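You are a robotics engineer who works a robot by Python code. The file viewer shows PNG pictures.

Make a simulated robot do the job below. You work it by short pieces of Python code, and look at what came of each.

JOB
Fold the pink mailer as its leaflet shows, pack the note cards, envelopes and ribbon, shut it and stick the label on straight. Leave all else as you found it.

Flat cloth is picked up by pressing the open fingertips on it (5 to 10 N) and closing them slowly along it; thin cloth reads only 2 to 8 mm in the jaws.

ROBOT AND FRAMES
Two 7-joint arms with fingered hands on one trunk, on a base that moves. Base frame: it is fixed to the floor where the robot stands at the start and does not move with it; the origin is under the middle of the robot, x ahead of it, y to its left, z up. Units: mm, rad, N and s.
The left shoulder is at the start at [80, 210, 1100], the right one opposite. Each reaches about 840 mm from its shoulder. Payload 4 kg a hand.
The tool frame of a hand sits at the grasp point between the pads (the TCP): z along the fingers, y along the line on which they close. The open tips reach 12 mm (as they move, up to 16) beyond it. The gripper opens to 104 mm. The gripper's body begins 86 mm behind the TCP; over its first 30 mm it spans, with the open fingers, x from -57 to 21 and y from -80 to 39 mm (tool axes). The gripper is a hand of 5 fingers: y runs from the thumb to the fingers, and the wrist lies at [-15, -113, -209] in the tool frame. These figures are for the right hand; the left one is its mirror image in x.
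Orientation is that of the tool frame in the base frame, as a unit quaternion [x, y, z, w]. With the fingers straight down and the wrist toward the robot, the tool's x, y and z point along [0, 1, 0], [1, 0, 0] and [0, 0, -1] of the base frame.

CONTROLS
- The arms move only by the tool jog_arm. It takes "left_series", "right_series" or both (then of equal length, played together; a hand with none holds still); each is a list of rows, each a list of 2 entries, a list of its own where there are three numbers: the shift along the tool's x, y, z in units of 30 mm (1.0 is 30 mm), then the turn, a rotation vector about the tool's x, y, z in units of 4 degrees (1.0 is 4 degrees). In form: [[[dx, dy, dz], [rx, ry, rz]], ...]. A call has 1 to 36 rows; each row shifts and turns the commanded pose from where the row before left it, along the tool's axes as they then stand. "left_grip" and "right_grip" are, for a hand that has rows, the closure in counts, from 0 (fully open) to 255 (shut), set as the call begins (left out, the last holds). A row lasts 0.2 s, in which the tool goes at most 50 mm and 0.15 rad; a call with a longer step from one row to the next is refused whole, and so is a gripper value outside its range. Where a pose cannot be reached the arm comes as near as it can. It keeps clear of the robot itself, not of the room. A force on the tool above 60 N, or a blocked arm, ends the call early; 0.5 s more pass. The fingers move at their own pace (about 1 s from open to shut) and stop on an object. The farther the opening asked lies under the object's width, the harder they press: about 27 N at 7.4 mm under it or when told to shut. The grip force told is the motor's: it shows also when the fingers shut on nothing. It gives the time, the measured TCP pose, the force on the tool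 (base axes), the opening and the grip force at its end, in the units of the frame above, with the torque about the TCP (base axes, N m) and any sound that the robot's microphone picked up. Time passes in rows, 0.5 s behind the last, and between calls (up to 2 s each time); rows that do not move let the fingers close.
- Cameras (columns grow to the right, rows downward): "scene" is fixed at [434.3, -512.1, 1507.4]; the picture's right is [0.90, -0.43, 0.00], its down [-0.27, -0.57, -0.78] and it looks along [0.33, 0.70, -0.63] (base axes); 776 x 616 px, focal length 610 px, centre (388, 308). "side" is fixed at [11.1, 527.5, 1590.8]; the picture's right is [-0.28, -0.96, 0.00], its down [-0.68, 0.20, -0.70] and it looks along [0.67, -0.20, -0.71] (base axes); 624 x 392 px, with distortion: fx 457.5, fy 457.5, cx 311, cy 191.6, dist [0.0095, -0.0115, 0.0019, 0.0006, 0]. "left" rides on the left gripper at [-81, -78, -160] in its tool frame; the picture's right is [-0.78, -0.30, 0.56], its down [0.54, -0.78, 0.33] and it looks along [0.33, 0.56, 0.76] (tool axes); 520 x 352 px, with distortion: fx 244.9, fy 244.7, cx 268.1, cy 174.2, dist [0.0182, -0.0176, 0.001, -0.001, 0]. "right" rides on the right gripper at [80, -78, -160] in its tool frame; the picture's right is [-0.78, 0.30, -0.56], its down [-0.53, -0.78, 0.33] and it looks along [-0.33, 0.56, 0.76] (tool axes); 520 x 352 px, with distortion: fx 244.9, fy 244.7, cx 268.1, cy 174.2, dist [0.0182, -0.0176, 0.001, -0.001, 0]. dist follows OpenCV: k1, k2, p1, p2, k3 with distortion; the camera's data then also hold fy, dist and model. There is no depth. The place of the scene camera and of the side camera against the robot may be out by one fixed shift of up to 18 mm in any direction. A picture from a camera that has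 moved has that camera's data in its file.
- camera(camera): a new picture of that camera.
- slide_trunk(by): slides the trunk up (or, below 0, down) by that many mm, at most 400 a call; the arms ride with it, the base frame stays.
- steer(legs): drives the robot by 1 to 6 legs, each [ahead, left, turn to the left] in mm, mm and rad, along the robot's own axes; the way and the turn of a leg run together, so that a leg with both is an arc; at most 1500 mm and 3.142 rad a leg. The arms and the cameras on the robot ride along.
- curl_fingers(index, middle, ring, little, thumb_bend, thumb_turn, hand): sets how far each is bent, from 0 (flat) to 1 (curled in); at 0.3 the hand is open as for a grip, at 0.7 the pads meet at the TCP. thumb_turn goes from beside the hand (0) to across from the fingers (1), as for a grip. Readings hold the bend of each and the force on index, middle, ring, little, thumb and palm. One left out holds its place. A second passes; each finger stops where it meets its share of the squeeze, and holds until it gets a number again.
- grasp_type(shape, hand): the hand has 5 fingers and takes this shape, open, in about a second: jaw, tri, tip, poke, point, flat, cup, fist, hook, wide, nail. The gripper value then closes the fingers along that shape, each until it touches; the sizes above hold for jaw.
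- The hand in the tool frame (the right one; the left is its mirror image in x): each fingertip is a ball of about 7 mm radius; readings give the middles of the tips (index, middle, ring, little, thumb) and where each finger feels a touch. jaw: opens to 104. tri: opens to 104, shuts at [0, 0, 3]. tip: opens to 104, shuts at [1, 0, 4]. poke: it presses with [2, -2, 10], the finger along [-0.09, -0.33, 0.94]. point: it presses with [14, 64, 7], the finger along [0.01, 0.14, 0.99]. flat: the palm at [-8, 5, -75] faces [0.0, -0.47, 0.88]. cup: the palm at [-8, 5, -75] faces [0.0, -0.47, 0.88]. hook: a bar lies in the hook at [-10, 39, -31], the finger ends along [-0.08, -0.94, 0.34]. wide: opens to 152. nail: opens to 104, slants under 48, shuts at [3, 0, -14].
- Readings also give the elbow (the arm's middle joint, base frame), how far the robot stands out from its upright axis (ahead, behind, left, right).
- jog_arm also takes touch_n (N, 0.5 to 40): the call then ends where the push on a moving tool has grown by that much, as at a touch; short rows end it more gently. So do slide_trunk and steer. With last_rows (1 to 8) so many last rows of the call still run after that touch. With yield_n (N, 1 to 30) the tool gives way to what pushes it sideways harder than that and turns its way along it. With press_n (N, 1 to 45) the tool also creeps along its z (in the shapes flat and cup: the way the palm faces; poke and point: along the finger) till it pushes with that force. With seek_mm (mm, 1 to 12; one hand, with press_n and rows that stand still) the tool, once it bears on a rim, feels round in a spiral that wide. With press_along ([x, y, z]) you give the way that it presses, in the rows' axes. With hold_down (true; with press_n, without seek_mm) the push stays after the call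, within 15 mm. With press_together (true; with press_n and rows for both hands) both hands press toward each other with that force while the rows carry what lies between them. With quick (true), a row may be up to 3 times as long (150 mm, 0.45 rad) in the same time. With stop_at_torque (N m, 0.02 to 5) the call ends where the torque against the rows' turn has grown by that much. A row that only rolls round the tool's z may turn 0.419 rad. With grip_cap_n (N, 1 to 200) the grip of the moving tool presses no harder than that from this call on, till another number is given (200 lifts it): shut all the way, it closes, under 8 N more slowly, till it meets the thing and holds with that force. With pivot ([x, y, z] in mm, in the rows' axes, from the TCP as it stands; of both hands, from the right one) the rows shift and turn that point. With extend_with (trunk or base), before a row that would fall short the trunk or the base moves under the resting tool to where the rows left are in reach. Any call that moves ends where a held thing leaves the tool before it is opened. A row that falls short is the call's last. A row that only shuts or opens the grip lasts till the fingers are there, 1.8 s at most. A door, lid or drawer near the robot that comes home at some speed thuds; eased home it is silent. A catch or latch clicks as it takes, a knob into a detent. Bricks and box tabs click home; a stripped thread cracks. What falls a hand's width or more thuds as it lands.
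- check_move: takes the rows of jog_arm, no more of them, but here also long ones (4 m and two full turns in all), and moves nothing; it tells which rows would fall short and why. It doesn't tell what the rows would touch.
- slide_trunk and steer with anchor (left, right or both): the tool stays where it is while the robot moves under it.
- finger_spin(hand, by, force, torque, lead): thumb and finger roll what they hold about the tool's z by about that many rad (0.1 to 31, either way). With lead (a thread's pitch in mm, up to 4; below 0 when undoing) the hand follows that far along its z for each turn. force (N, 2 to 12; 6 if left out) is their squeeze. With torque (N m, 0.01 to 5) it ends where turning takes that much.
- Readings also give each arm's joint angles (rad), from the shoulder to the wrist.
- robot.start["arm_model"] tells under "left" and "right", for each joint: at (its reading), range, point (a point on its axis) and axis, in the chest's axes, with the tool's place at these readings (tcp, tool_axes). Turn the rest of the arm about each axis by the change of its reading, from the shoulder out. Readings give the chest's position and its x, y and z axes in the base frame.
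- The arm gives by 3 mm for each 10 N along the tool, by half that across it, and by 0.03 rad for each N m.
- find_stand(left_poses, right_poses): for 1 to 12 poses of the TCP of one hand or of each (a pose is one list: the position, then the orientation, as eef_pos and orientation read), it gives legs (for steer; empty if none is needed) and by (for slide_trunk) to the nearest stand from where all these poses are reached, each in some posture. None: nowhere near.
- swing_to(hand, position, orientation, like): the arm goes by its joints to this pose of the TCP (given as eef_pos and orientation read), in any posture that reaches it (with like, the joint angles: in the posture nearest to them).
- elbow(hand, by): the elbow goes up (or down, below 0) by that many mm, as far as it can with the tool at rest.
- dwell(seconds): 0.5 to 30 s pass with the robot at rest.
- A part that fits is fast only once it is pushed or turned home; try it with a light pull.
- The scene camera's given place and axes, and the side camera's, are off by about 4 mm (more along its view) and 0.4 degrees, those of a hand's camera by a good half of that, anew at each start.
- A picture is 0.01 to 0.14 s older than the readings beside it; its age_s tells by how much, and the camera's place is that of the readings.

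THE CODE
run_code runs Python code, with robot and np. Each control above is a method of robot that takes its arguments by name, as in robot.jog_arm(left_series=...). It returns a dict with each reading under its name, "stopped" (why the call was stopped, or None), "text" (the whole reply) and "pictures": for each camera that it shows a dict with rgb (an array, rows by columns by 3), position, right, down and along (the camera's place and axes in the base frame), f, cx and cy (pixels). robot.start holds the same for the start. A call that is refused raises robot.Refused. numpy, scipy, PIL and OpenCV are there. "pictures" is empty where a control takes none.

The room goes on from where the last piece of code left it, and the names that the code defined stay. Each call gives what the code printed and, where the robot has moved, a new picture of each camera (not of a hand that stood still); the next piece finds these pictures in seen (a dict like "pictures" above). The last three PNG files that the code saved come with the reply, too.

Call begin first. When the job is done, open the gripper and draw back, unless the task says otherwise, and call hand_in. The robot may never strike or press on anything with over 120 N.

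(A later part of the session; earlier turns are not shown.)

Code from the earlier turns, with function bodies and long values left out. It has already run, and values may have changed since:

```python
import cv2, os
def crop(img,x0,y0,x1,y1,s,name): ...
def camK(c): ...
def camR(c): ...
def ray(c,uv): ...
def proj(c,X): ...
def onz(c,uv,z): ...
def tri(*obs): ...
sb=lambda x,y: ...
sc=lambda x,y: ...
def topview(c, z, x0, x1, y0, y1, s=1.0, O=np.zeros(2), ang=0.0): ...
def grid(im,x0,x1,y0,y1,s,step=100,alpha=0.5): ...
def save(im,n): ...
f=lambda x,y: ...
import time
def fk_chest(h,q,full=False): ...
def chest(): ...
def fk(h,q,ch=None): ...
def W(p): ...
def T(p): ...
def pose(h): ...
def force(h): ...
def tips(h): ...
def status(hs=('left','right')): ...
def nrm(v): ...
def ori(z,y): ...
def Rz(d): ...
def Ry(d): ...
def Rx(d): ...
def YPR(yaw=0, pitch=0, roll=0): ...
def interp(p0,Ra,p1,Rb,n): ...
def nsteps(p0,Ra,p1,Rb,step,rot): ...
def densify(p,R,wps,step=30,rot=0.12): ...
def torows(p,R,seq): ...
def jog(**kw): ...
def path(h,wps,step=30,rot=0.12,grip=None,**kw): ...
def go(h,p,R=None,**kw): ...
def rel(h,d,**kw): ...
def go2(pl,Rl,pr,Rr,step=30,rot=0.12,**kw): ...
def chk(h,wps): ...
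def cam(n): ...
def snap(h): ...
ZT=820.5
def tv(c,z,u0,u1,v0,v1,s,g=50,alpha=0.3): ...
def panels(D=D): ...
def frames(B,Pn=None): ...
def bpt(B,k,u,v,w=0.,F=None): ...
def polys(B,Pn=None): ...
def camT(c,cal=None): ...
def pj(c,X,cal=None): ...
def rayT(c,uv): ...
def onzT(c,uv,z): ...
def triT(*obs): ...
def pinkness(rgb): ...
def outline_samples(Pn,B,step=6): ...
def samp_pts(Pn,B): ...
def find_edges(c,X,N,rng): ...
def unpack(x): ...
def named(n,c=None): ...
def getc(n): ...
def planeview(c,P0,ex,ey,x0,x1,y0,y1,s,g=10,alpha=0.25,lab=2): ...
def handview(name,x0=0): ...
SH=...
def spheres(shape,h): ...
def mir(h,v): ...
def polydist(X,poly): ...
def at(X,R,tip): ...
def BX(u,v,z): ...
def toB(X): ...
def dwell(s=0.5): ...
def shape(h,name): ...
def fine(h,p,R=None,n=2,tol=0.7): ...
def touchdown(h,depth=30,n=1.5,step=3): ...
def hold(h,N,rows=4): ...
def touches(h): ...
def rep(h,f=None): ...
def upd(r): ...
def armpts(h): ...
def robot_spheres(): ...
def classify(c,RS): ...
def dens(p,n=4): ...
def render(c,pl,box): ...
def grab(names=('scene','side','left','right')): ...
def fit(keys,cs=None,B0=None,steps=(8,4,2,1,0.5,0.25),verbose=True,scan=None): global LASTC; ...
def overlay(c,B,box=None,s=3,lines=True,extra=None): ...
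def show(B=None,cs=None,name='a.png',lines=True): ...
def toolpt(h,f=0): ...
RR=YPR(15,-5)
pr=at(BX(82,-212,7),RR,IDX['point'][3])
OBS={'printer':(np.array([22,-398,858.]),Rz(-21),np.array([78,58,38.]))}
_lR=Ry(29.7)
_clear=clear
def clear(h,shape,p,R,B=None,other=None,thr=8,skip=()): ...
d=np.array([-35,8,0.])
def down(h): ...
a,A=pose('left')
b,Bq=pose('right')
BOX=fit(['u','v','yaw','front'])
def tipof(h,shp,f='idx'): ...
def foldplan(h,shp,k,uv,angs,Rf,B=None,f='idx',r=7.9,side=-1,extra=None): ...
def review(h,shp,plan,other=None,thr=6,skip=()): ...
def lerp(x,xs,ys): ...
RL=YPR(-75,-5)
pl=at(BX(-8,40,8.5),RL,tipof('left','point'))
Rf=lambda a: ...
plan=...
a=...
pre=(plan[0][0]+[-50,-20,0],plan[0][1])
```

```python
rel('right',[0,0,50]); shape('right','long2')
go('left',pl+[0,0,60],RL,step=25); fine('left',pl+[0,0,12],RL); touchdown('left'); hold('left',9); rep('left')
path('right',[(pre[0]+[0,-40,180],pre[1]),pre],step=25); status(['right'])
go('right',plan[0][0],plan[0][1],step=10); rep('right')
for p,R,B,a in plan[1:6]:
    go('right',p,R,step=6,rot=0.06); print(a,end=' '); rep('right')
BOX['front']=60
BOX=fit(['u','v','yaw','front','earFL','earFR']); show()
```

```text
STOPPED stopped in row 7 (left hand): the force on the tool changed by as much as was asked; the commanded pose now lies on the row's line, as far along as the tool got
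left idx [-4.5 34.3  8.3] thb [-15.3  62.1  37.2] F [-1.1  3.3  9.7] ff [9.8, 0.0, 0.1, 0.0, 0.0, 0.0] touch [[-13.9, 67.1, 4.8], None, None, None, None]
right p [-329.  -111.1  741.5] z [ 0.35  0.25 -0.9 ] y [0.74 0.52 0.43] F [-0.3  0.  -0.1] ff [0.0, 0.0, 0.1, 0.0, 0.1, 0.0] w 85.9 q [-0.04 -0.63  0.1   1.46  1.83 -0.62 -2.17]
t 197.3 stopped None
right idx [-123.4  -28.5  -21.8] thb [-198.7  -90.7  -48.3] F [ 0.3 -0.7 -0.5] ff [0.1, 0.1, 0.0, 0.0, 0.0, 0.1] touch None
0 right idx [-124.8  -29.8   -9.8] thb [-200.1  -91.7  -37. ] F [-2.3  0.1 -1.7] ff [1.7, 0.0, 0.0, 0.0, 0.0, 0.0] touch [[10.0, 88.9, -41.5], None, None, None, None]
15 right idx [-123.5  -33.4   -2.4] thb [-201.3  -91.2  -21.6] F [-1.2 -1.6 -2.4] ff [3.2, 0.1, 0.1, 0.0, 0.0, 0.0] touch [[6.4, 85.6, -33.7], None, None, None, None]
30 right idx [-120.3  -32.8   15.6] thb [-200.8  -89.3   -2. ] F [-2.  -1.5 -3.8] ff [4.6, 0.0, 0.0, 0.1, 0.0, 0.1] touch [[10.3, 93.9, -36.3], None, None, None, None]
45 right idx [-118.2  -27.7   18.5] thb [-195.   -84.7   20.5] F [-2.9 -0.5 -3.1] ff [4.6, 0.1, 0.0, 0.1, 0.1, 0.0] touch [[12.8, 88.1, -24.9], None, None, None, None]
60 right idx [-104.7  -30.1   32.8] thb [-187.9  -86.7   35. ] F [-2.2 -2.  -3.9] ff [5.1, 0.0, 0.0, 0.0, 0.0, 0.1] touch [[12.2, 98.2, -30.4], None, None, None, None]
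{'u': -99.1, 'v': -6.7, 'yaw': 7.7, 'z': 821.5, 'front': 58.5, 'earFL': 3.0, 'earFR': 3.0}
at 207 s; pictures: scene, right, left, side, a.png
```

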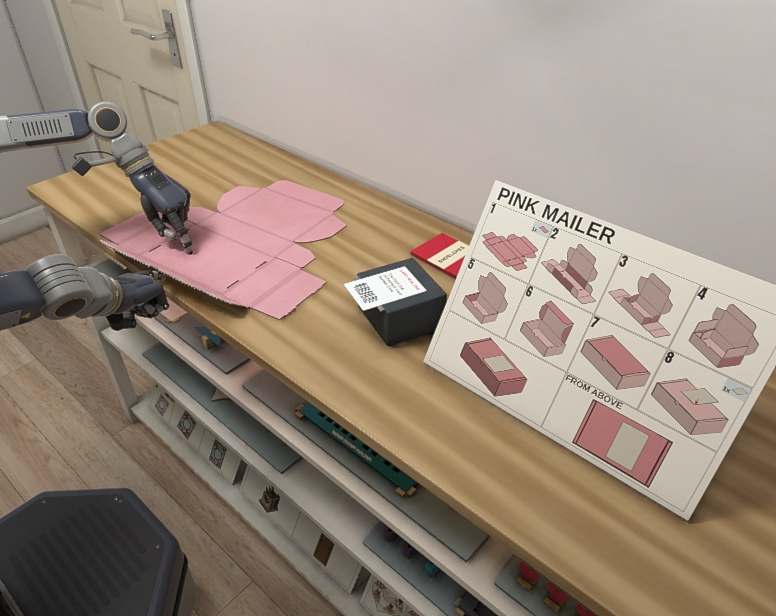

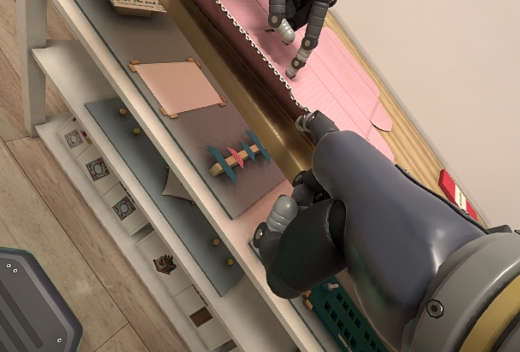

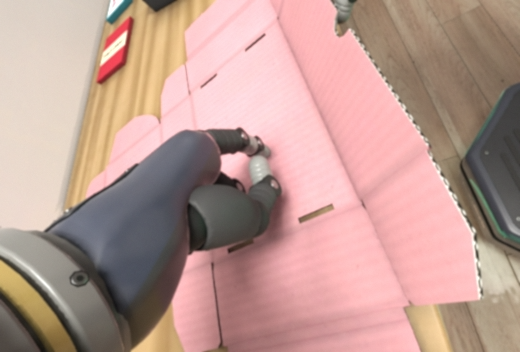

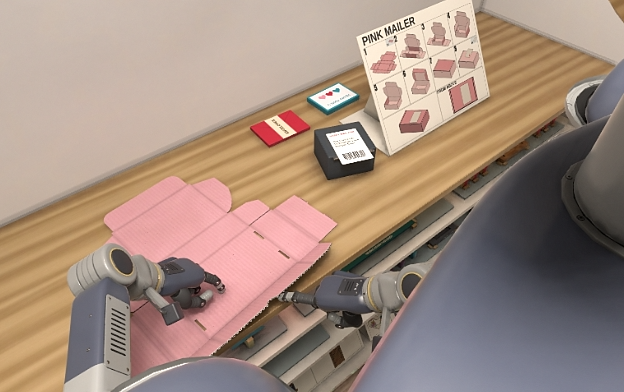

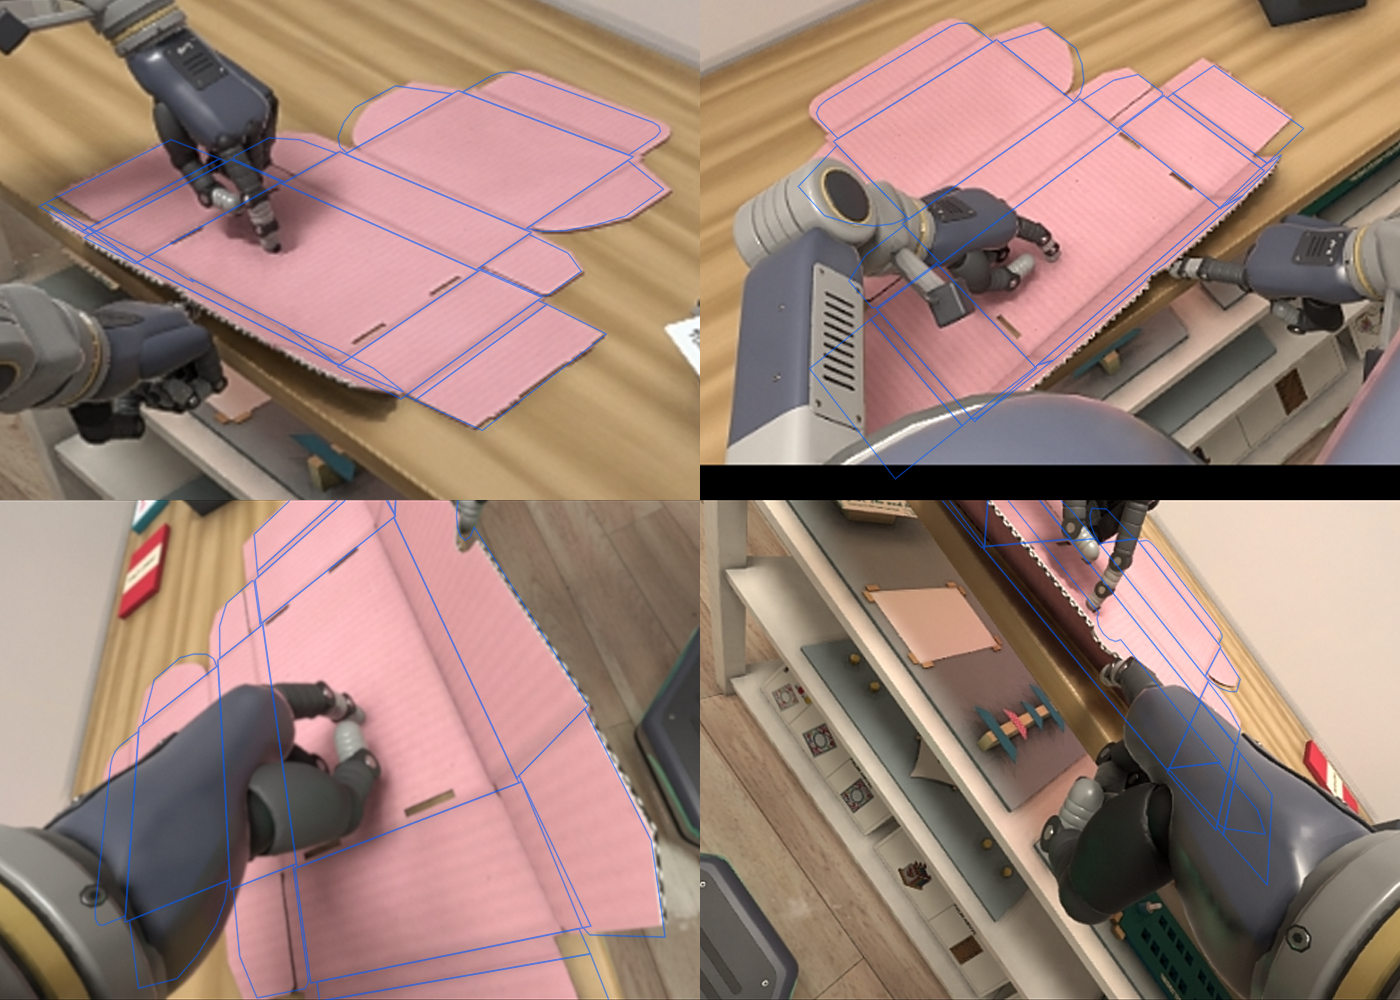

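```python
def classify(c,RS):
    rgb=c['rgb']; x=cv2.GaussianBlur(rgb,(0,0),0.5).astype(np.float32)+2; R_,G_,B_=x[...,0],x[...,1],x[...,2]
    pink=((B_-G_)/R_>-0.035)&((R_-G_)/R_>0.125)&(G_/R_>0.40)&(R_>55)
    wood=((G_-B_)/R_>0.13)&(R_>70)
    unk=np.zeros(pink.shape,np.uint8); Rc,p=camT(c)
    for nme,X,r,nm in RS:
        Y=(X-p)@Rc.T; uv=pj(c,X)
        for y,q,rr,n in zip(Y,uv,r,nm):
            if nme.startswith(c['name']) and n in('cam','wrist','arm'): continue
            if y[2]>20 and (y[0]**2+y[1]**2)<3*y[2]**2: cv2.circle(unk,(int(q[0]),int(q[1])),int(c['f']*rr*np.linalg.norm(y)/y[2]**2+2),1,-1)
    body=(B_>R_)
    lab=np.where(pink,1,np.where(wood,-1,np.where((unk>0)|(R_<110)|body,0,-1))).astype(np.float32)
    return lab
def fit(keys,cs=None,B0=None,sigs=(5,2.5,1.2),verbose=True,scan=None,prior=None,use=None):
    cs=cs or grab(); B=dict(B0 or BOX); RS=robot_spheres(); data=[]
    for c in cs:
        if use and c['name'] not in use: continue
        lab=classify(c,RS); H,Wd=lab.shape
        if c['name'] in('scene','side'):
            cor=np.array([[B['u']+a,B['v']+b,ZT+z] for a in(-160,340) for b in(-260,260) for z in(0,200)]); uv=pj(c,cor)
            box=(int(max(0,uv[:,0].min())),int(max(0,uv[:,1].min())),int(min(Wd,uv[:,0].max())),int(min(H,uv[:,1].max()))); w=1.
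        else: box=(0,0,Wd,H); w=0.45
        l=lab[box[1]:box[3],box[0]:box[2]]; data.append((c,(l>0).astype(np.float32),(l!=0).astype(np.float32)*w,box))
    def resid(B,sg):
        pl=polys(B); out=[]
        for c,t,w,box in data:
            d=(render(c,pl,box)-t)*w
            if sg: d=cv2.GaussianBlur(d,(0,0),sg); k=max(1,int(sg)); d=d[::k,::k]*k
            out.append(d.ravel())
        return np.concatenate(out)
    for rep_ in range(2 if scan and len(scan)>1 else 1):
      for k,rng in (scan or {}).items():
        cs_=[np.sum(resid(dict(B,**{k:float(a)}),0)**2) for a in rng]; c0=np.sum(resid(B,0)**2)
        if min(cs_)<c0-3: B[k]=float(rng[int(np.argmin(cs_))])
    Bs=dict(B); sc={'yaw':0.4,'pitch':0.5,'roll':0.4,'u':1,'v':1,'z':1,'back':0.6,'lid':0.8}
    h=np.array([sc.get(k,2.) for k in keys])
    for sg in sigs:
        r=resid(B,sg); lam=0.02
        for it in range(7):
            J=np.stack([(resid(dict(B,**{k:B[k]+s}),sg)-resid(dict(B,**{k:B[k]-s}),sg))/2 for k,s in zip(keys,h)],1)
            A=J.T@J; g=J.T@r; ok=False
            for tr_ in range(4):
                dx=-np.linalg.solve(A+lam*np.diag(np.diag(A))+0.05*np.eye(len(keys)),g); dx=np.clip(dx,-8,8)
                B2=dict(B,**{k:B[k]+float(d*s) for k,d,s in zip(keys,dx,h)}); r2=resid(B2,sg)
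                if r2@r2<r@r: B,r,ok=B2,r2,True; lam/=3; break
                lam*=6
            if not ok or np.abs(dx).max()<0.15: break
    if verbose: print({k:round(float(v),1) for k,v in B.items() if abs(v)>1e-6})
    global LASTC; LASTC=cs
    return B
t0=time.time(); BOX=fit(['u','v','yaw','front'],use=('scene','side','left')); print(time.time()-t0); show(name='a.png')
rep('right'); rep('left')
rel('right',[-22,0,-22],step=6); rep('right')
BOX=fit(['u','v','yaw','front'],use=('scene','side','left')); show(name='b.png')
```

```text
{'u': -86.2, 'v': -5.1, 'yaw': 8.7, 'z': 821.5, 'front': 43.8, 'earFL': 3.0, 'earFR': 3.0}
3.9297924041748047
right idx [-122.8  -11.2   32.8] thb [-213.5  -54.6   35. ] F [-2.2 -2.  -3.9] ff [5.1, 0.0, 0.0, 0.0, 0.0, 0.1] touch [[12.2, 98.2, -30.4], None, None, None, None]
left idx [-10.6  37.6  10.3] thb [-17.6  65.7  39.2] F [2.5 1.7 9.3] ff [10.0, 0.0, 0.0, 0.0, 0.0, 0.1] touch [[-17.0, 66.7, 5.5], None, None, None, None]
right idx [-139.9  -10.1   15.4] thb [-233.9  -50.5   14.1] F [ 0.6 -0.1 -0.3] ff [0.0, 0.0, 0.0, 0.0, 0.0, 0.0] touch None
{'u': -86.7, 'v': -6.2, 'yaw': 9.8, 'z': 821.5, 'front': 14.7, 'earFL': 3.0, 'earFR': 3.0}
at 209 s; pictures: scene, right, left, side, a.png, b.png
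```

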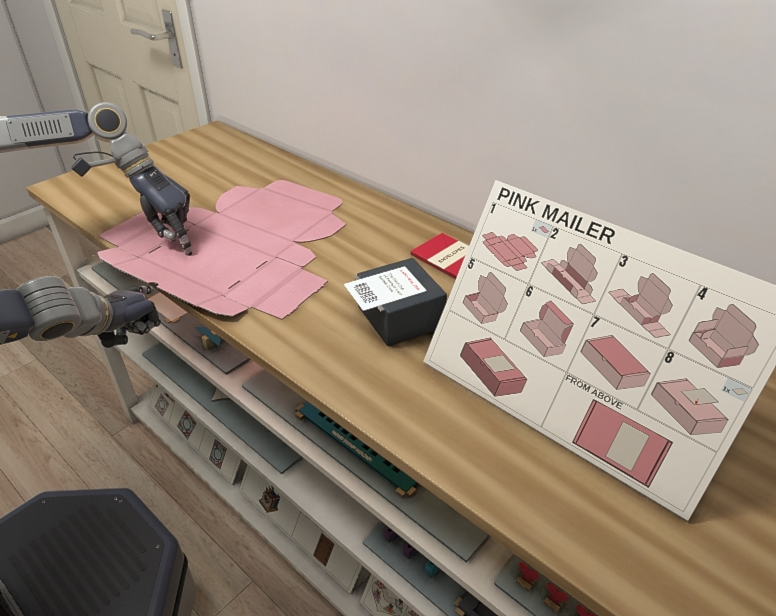

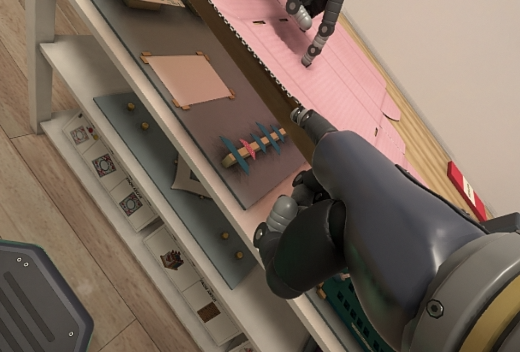

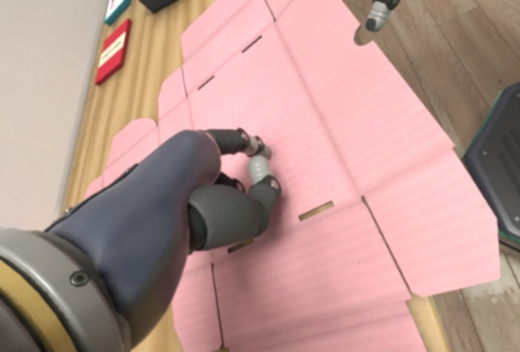

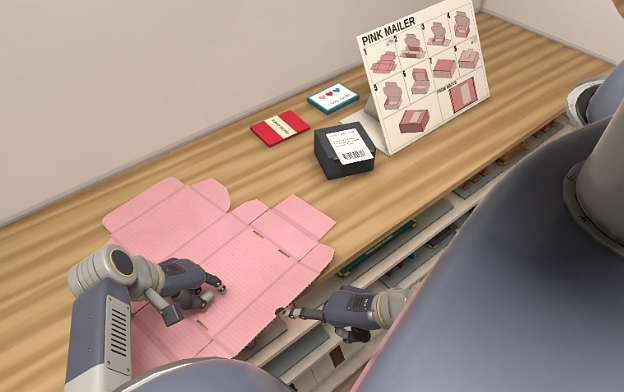

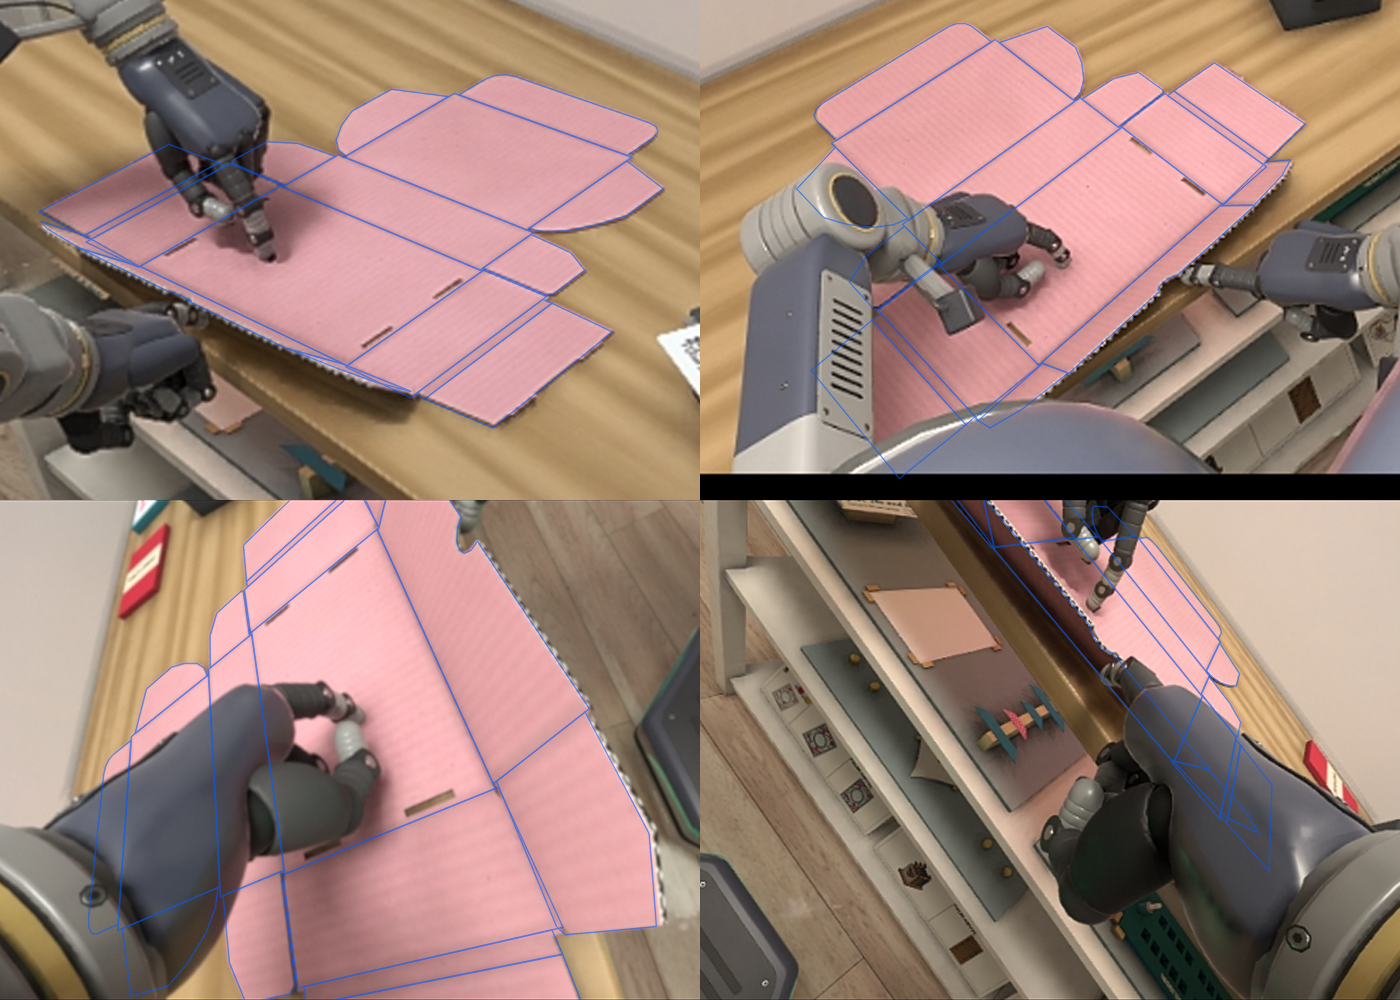

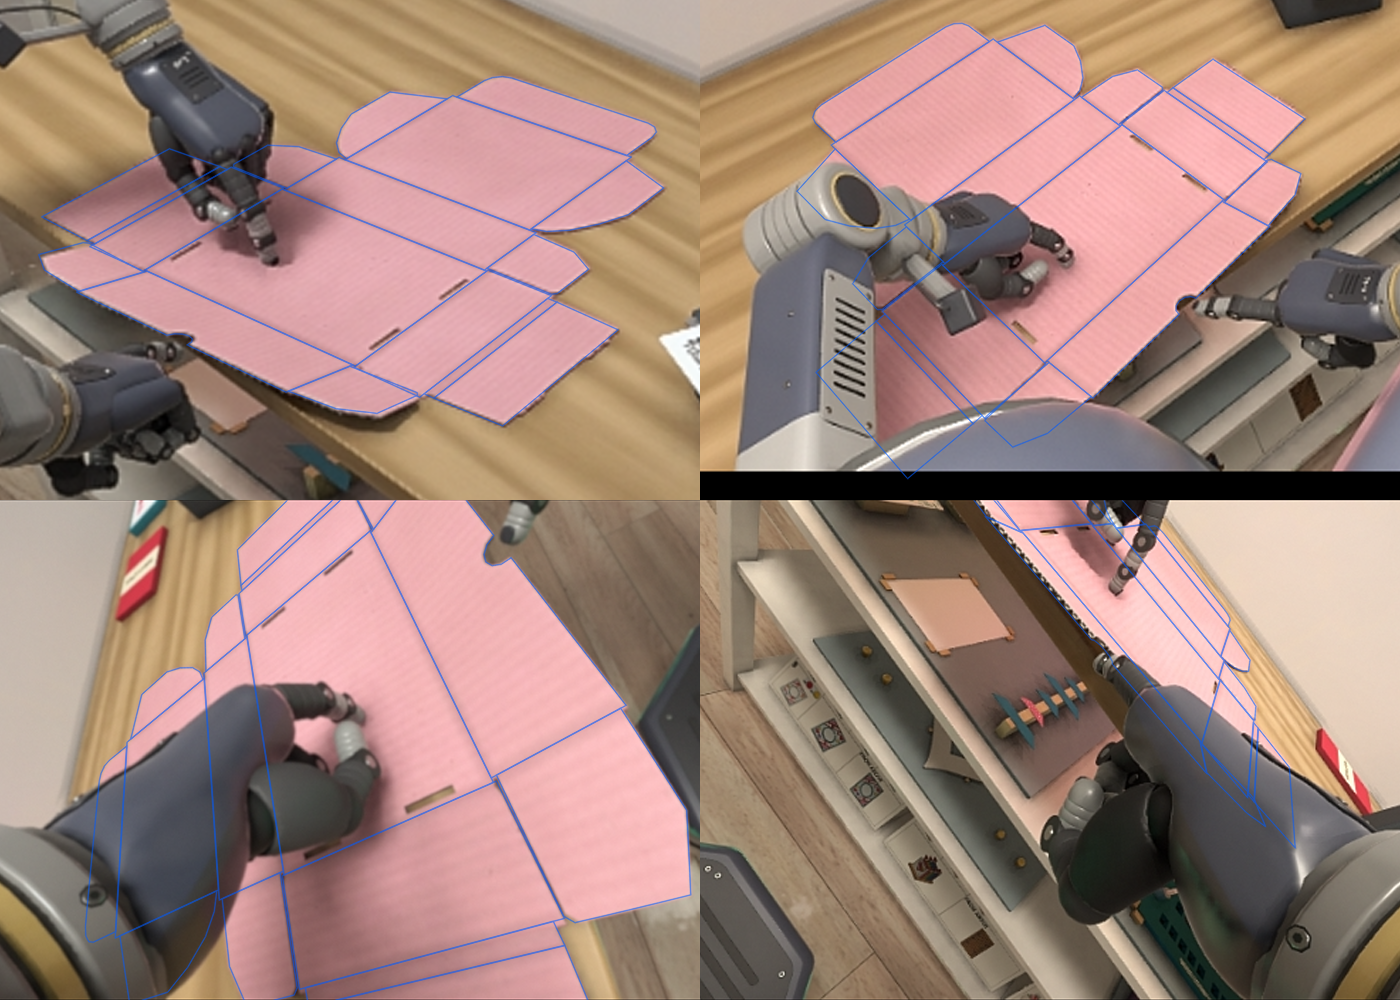

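```python
BOX['earFL']=BOX['earFR']=0.
def YB(yaw=0,pitch=0,roll=0): return YPR(yaw+BOX['yaw'],pitch,roll)
def sethold(h,shp,u,v,R,N=16,lift=25,z0=9.5):
    p=at(BX(u,v,z0),R,tipof(h,shp)); q,Q=pose(h)
    path(h,[(q+[0,0,lift],Q),(p+[0,0,max(lift,12)],R)] if lift else [(p+[0,0,25],R)],step=20); fine(h,p+[0,0,8],R,n=1)
    touchdown(h,depth=20); hold(h,N,rows=5); rep(h)
RL=YB(-85,-17); pl=at(BX(5,30,9),RL,tipof('left','point'))
Rf=lambda a: YB(lerp(a,[0,90],[25,20]),lerp(a,[0,30,90,125],[28,25,3,-12]))
plan=foldplan('right','long2','front',lambda a:(-72-lerp(a,[0,60,90],[48,48,50]),38),[5,20,35,50,65,80,95,105,115,125],Rf)
review('right','long2',plan,('left','point',pl,RL))
for a in(110,120,130):
    B=dict(BOX,front=a); print(a,clear('left','point',pl,RL,B))
sethold('left','point',5,30,RL,17)
p0,R0_=plan[0][:2]
path('right',[(pose('right')[0]+[-15,0,-10],None),(p0+[-35,0,-8],R0_),(p0,R0_)],step=12); rep('right')
for p,R,B,a in plan[1:7]:
    go('right',p,R,step=6,rot=0.06); print(a,end=' '); rep('right')
BOX['front']=90
BOX=fit(['u','v','yaw','front'],use=('scene','side','left')); show(); rep('left')
```

```text
5 [-267.  -41.  750.] {'front': ('idx1', -3.9)}
20 [-268.  -42.  765.] {'front': ('idx1', -0.4)}
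35 [-268.  -42.  781.] {'front': ('idx2', 0.0)}
50 [-266.  -43.  800.] {'front': ('idx2', 0.0)}
65 [-262.  -43.  817.] {'front': ('idx2', 0.0)}
80 [-255.  -42.  832.] {'front': ('idx2', 0.0)}
95 [-246.  -40.  845.] {'front': ('idx2', -0.0)}
105 [-238.  -40.  853.] {'front': ('idx2', 0.0)}
115 [-231.  -39.  858.] {'front': ('idx2', 0.0)}
125 [-223.  -38.  863.] {'front': ('idx2', 0.0)}
110 {'table': ('idx2', 2.0), 'base': ('idx2', 0.1)}
120 {'table': ('idx2', 2.0), 'base': ('idx2', 0.1)}
130 {'table': ('idx2', 2.0), 'base': ('idx2', 0.1)}
STOPPED stopped in row 5 (left hand): the force on the tool changed by as much as was asked; the commanded pose now lies on the row's line, as far along as the tool got
left idx [ 6.3 25.6  8.9] thb [ 1.1 46.2 42.4] F [-3.   3.8 14.1] ff [14.6, 0.1, 0.1, 0.0, 0.0, 0.1] touch [[-10.5, 68.0, 5.0], None, None, None, None]
right idx [-120.8   37.5   -5.6] thb [-205.2   -9.8  -39. ] F [ 0.9 -0.5  0.1] ff [0.0, 0.1, 0.0, 0.0, 0.1, 0.1] touch None
20 right idx [-117.2   38.8    9.2] thb [-203.3   -6.9  -21.7] F [-0.  -0.3 -1.8] ff [1.5, 0.0, 0.0, 0.0, 0.0, 0.0] touch [[7.6, 100.5, -31.5], None, None, None, None]
35 right idx [-118.2   37.7   25.5] thb [-206.7   -7.2   -3.1] F [-0.3 -0.8 -3.8] ff [3.4, 0.0, 0.0, 0.0, 0.1, 0.0] touch [[8.5, 105.7, -29.2], None, None, None, None]
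50 right idx [-111.6   35.3   31. ] thb [-200.5   -7.8   16.9] F [-3.8 -1.4 -1.3] ff [3.6, 0.0, 0.0, 0.0, 0.1, 0.1] touch [[8.1, 98.9, -28.9], None, None, None, None]
65 right idx [-100.2   36.3   35.7] thb [-190.4   -7.3   31.7] F [-3.8 -2.4 -4.5] ff [5.8, 0.1, 0.1, 0.1, 0.1, 0.1] touch [[10.4, 104.9, -23.0], None, None, None, None]
80 right idx [-89.9  40.   51. ] thb [-180.5   -4.5   56.5] F [-3.1 -2.1 -0.8] ff [3.6, 0.0, 0.0, 0.0, 0.0, 0.0] touch [[9.9, 103.2, -22.0], None, None, None, None]
95 right idx [-72.7  36.5  50.9] thb [-167.9   -1.    63.5] F [-3.2 -0.9  1.2] ff [3.5, 0.0, 0.0, 0.0, 0.0, 0.1] touch [[2.4, 105.7, -26.2], None, None, None, None]
{'u': -81.9, 'v': -6.3, 'yaw': 9.2, 'z': 821.5, 'front': 88.8}
left idx [ 4.  20.3  9.3] thb [-1.9 44.2 42.9] F [ 3.1 -0.8 15.4] ff [16.1, 0.0, 0.1, 0.1, 0.0, 0.0] touch [[-12.5, 69.0, 5.1], None, None, None, None]
at 225 s; pictures: scene, right, left, side, a.png
```

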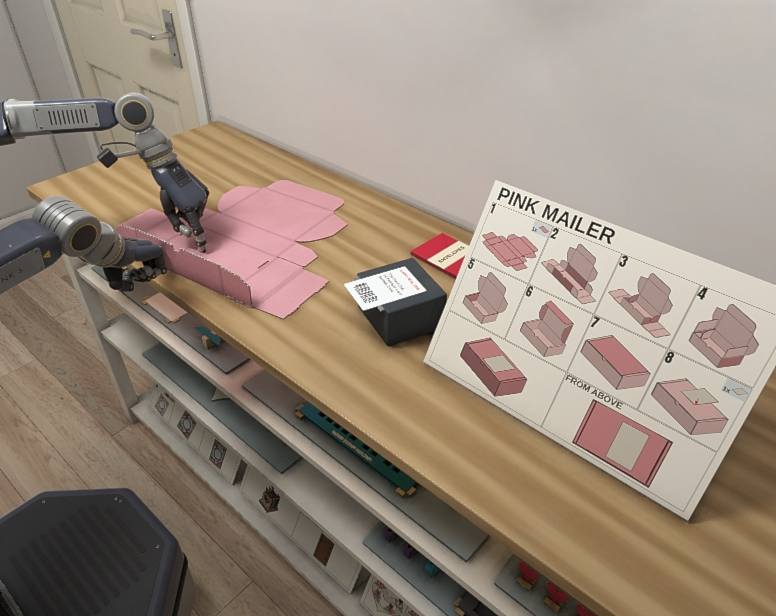

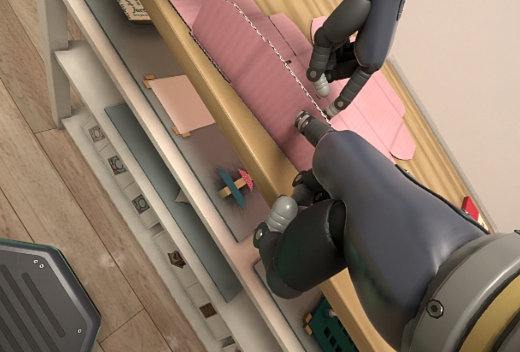

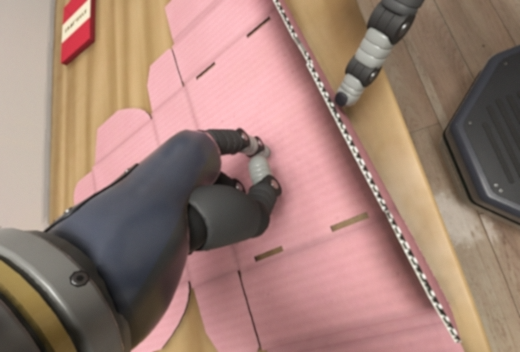

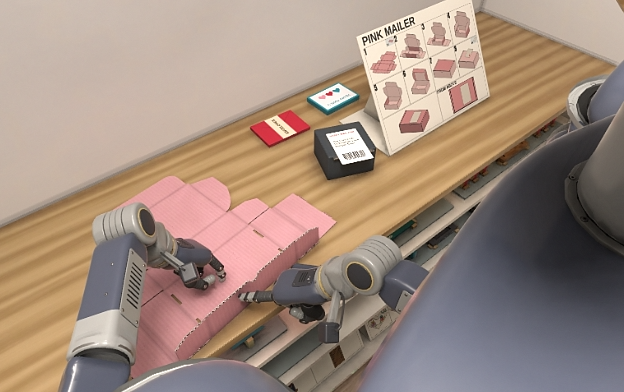

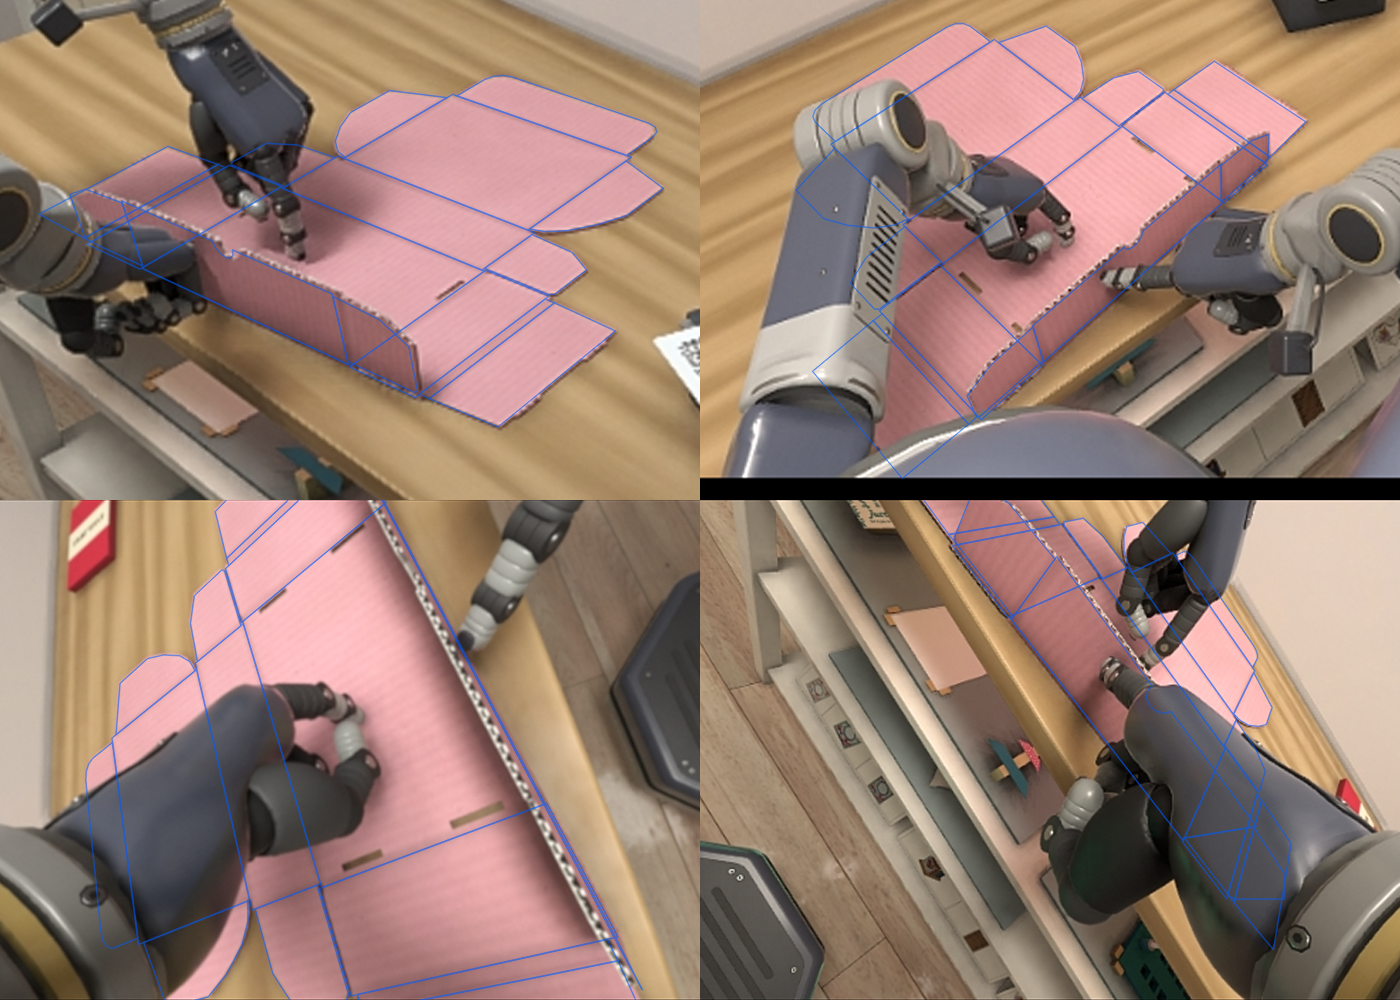

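```python
plan=foldplan('right','long2','front',(-72-50,36),[100,110,120],Rf)
for p,R,B,a in plan:
    go('right',p,R,step=5,rot=0.06); print(a,end=' '); rep('right')
dwell(1.5); rep('right')
BOX['front']=120
BOX=fit(['u','v','yaw','front'],use=('scene','side','left')); show()
p,R,_,_=foldplan('right','long2','front',(-72-50,36),[62],Rf(80))[0]
path('right',[(q[0],q[1]) for q in foldplan('right','long2','front',(-72-50,36),[105,90],Rf)]+[(p+[0,0,5],R)],step=6); rep('right')
BOX['front']=90
BOX=fit(['u','v','yaw','front'],use=('scene','side','left')); show(name='b.png')
```

```text
100 right idx [-72.9  41.8  52.8] thb [-164.    -2.2   69.3] F [-4.2  2.2  1.2] ff [5.8, 0.0, 0.0, 0.0, 0.0, 0.1] touch [[10.6, 105.3, -25.5], None, None, None, None]
110 right idx [-66.   37.9  49.9] thb [-151.8   -8.4   76.6] F [-3.4 -2.5  0.8] ff [5.0, 0.1, 0.0, 0.1, 0.0, 0.0] touch [[18.2, 102.9, -23.5], None, None, None, None]
120 right idx [-57.   35.2  45.8] thb [-144.8   -3.3   79.1] F [-4.3 -2.   0.6] ff [5.8, 0.1, 0.1, 0.0, 0.0, 0.0] touch [[5.6, 105.2, -26.0], None, None, None, None]
right idx [-55.   37.4  49.5] thb [-141.5   -2.4   81.2] F [-3.2 -0.9  2.9] ff [3.0, 0.0, 0.0, 0.0, 0.1, 0.0] touch [[6.6, 103.1, -24.2], None, None, None, None]
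{'u': -82.5, 'v': -6.1, 'yaw': 9.2, 'z': 821.5, 'front': 118.8}
right idx [-102.9   36.4   41.3] thb [-195.7   -4.6   46.2] F [1.3 0.3 1.4] ff [0.0, 0.0, 0.0, 0.0, 0.0, 0.0] touch None
{'u': -82.0, 'v': -6.9, 'yaw': 9.3, 'z': 821.5, 'front': 89.0}
at 233 s; pictures: scene, right, left, side, a.png, b.png
```

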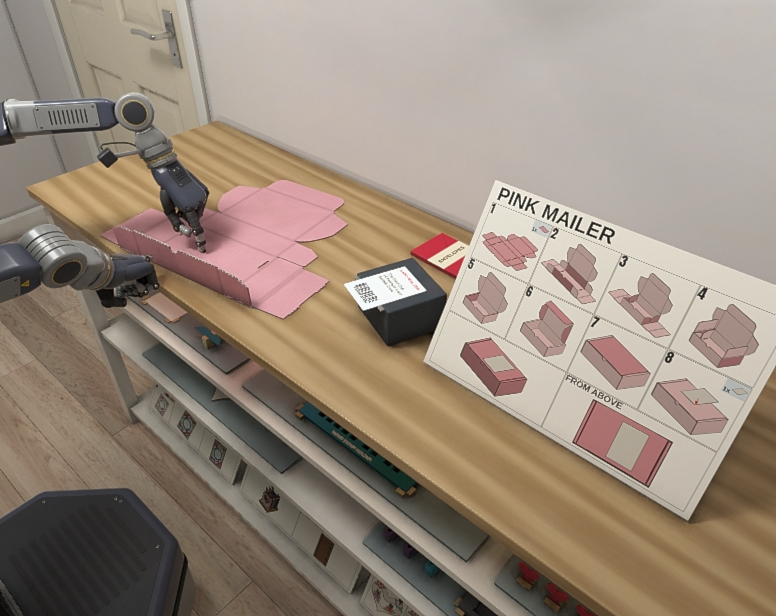

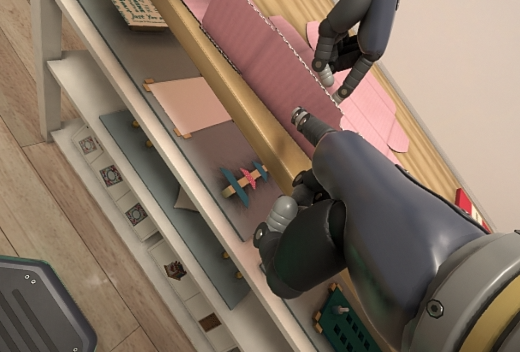

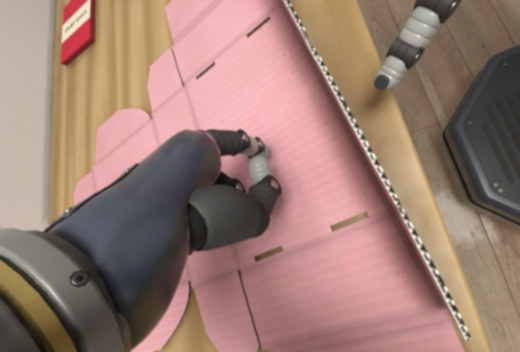

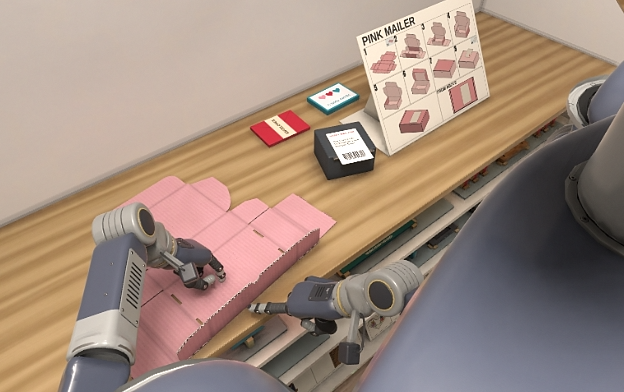

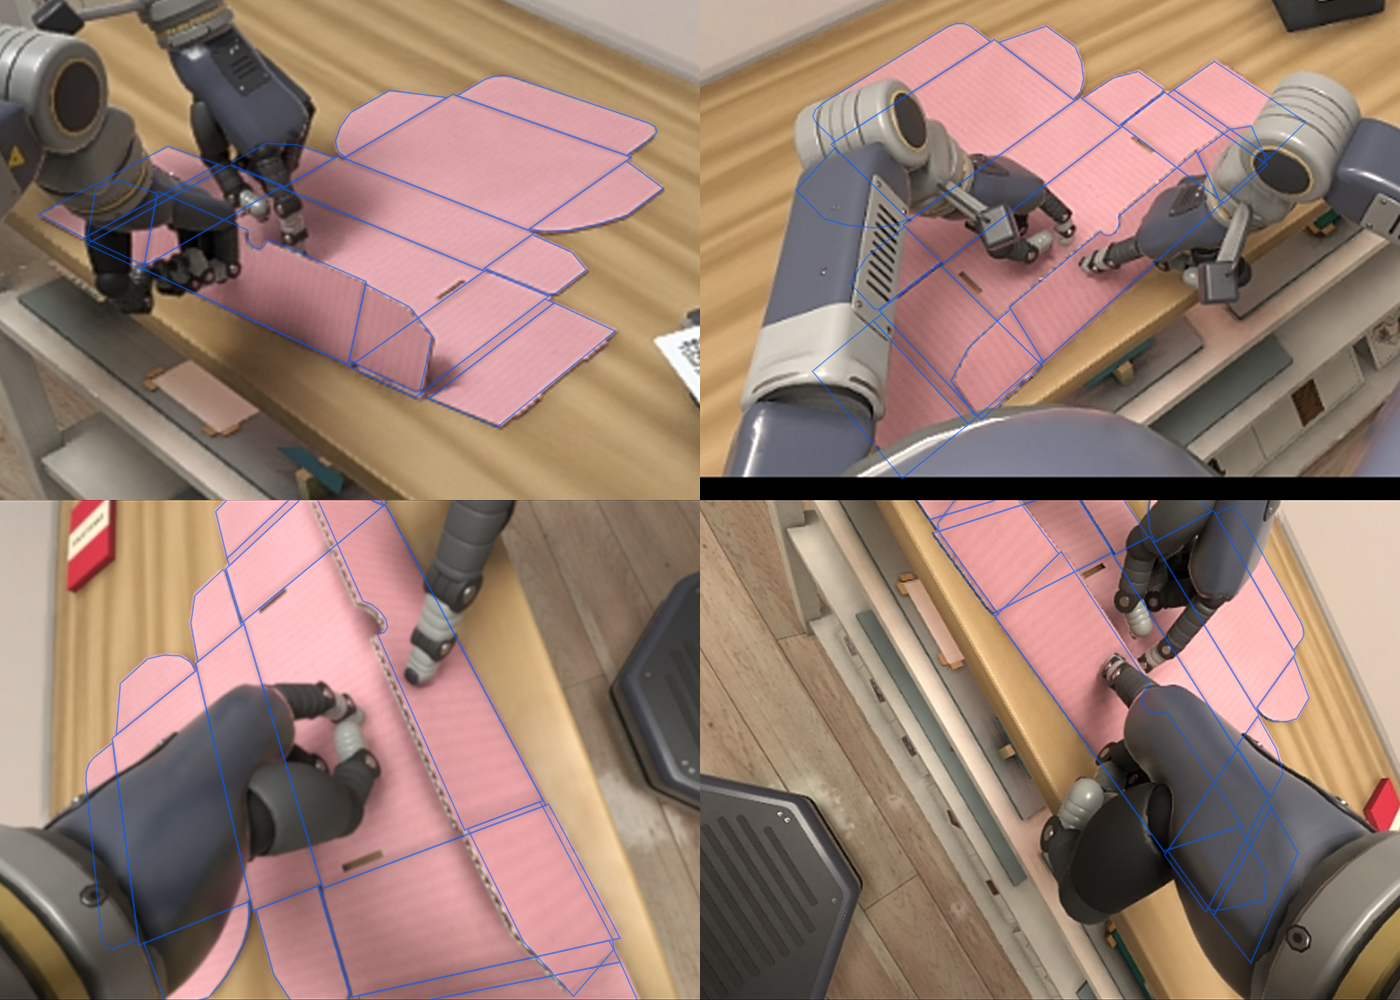

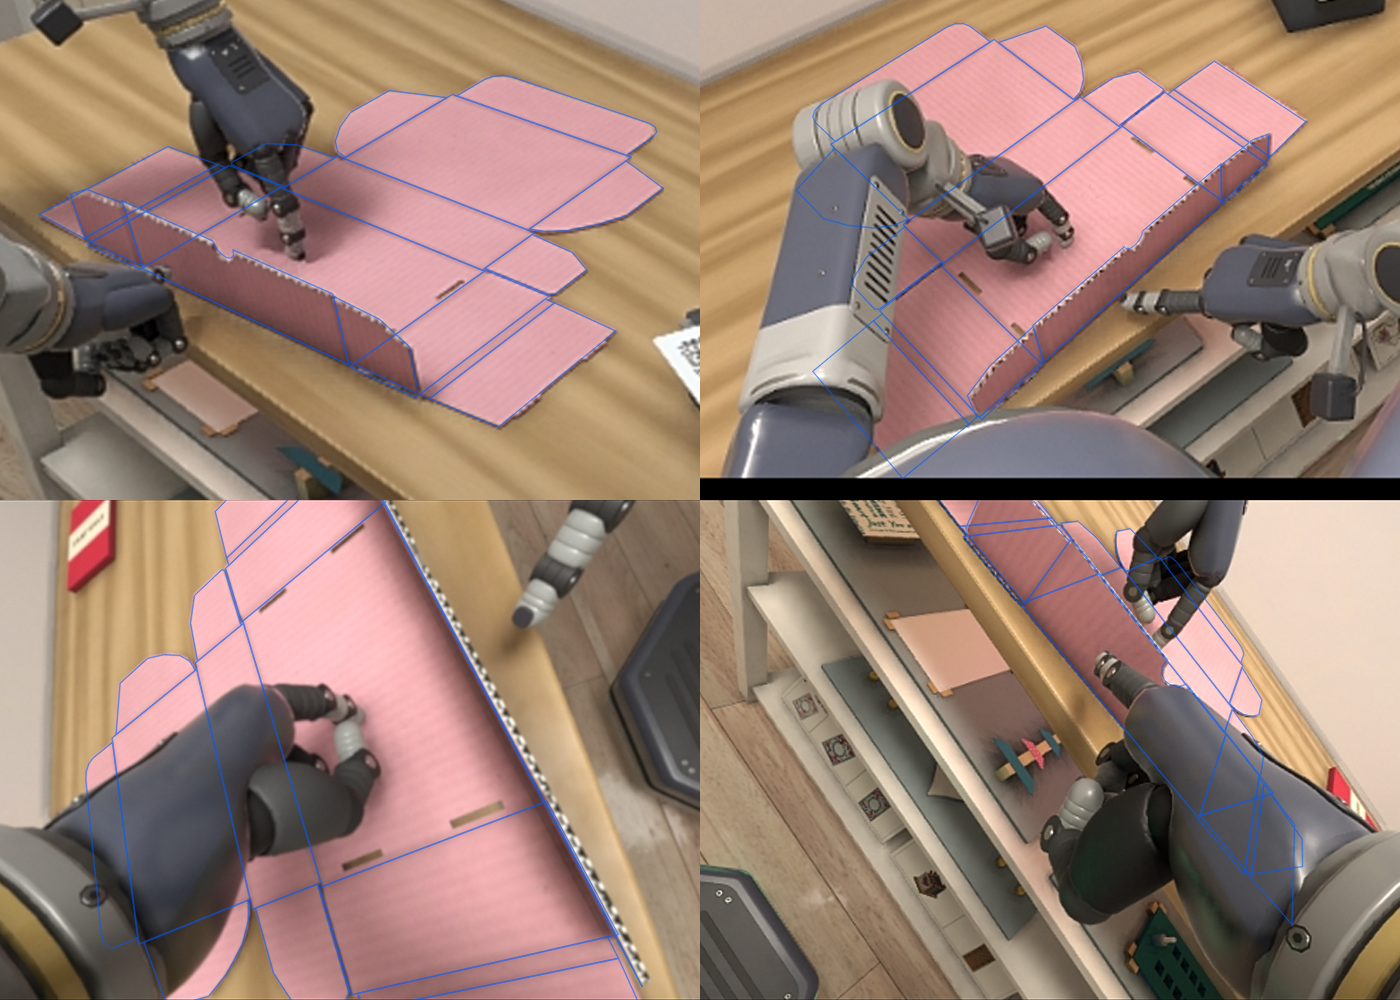

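```python
BOX['front']=88.
def BXB(B,u,v,z): return Rz(B['yaw'])@np.array([u,v,0.])+np.array([B['u'],B['v'],ZT+z])
rel('left',[0,0,16],step=8)
RL=YB(-95,-17); RR=YB(85,-35)
pl=at(BX(-58,65,19),RL,tipof('left','point')); pr=at(BX(-58,-70,19),RR,tipof('right','long2'))
print(clear('left','point',pl,RL,BOX,('right','long2',pr,RR)),clear('right','long2',pr,RR,BOX))
q,Q=pose('right')
wr=[(q+[-10,0,110],Q),(pr+[15,0,90],RR),(pr+[15,0,0],RR),(pr,RR)]
print(chk('right',wr))
go('left',pl+[10,0,0],RL,step=12); go('left',pl,RL,step=6)
path('right',wr,step=20); rep('left'); rep('right')
B1=dict(BOX,u=-150.,v=0.,yaw=0.)
RL1=YPR(-95,-17); RR1=YPR(85,-35)
pl1=at(BXB(B1,-62.5,65,19),RL1,tipof('left','point')); pr1=at(BXB(B1,-62.5,-70,19),RR1,tipof('right','long2'))
go2(pl1,RL1,pr1,RR1,step=5,rot=0.03); 
BOX=fit(['u','v','yaw','front'],B0=B1); show(); rep('left'); rep('right')
```

```text
{'front': ('thb2', 3.8)} {'front': ('idx2', 6.4)}
every row is in reach
right fingertips at the last pose, as now bent (base frame): [[535.0, 429.0, 840.0], [586.0, 374.0, 915.0], [599.0, 383.0, 924.0], [609.0, 391.0, 931.0], [574.0, 365.0, 910.0]]
left idx [-60.2  60.1  21.1] thb [-61.2  83.3  56. ] F [ 0.9 -0.3 -0.2] ff [0.0, 0.0, 0.1, 0.1, 0.0, 0.0] touch None
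right idx [-60.8 -72.5  17.8] thb [ -60.  -145.4   87.6] F [-0.4 -0.   0. ] ff [0.1, 0.0, 0.0, 0.0, 0.0, 0.1] touch None
{'u': -146.0, 'v': -1.1, 'yaw': 0.8, 'z': 821.5, 'front': 96.8}
left idx [-65.3  61.8  19.2] thb [-67.8  84.3  54.2] F [-0.3  0.3  0.6] ff [0.0, 0.1, 0.0, 0.0, 0.0, 0.0] touch None
right idx [-67.5 -68.3  20.9] thb [ -67.7 -141.    91. ] F [ 0.1 -0.1  0.8] ff [0.0, 0.0, 0.0, 0.1, 0.1, 0.1] touch None
at 247 s; pictures: scene, right, left, side, a.png
```

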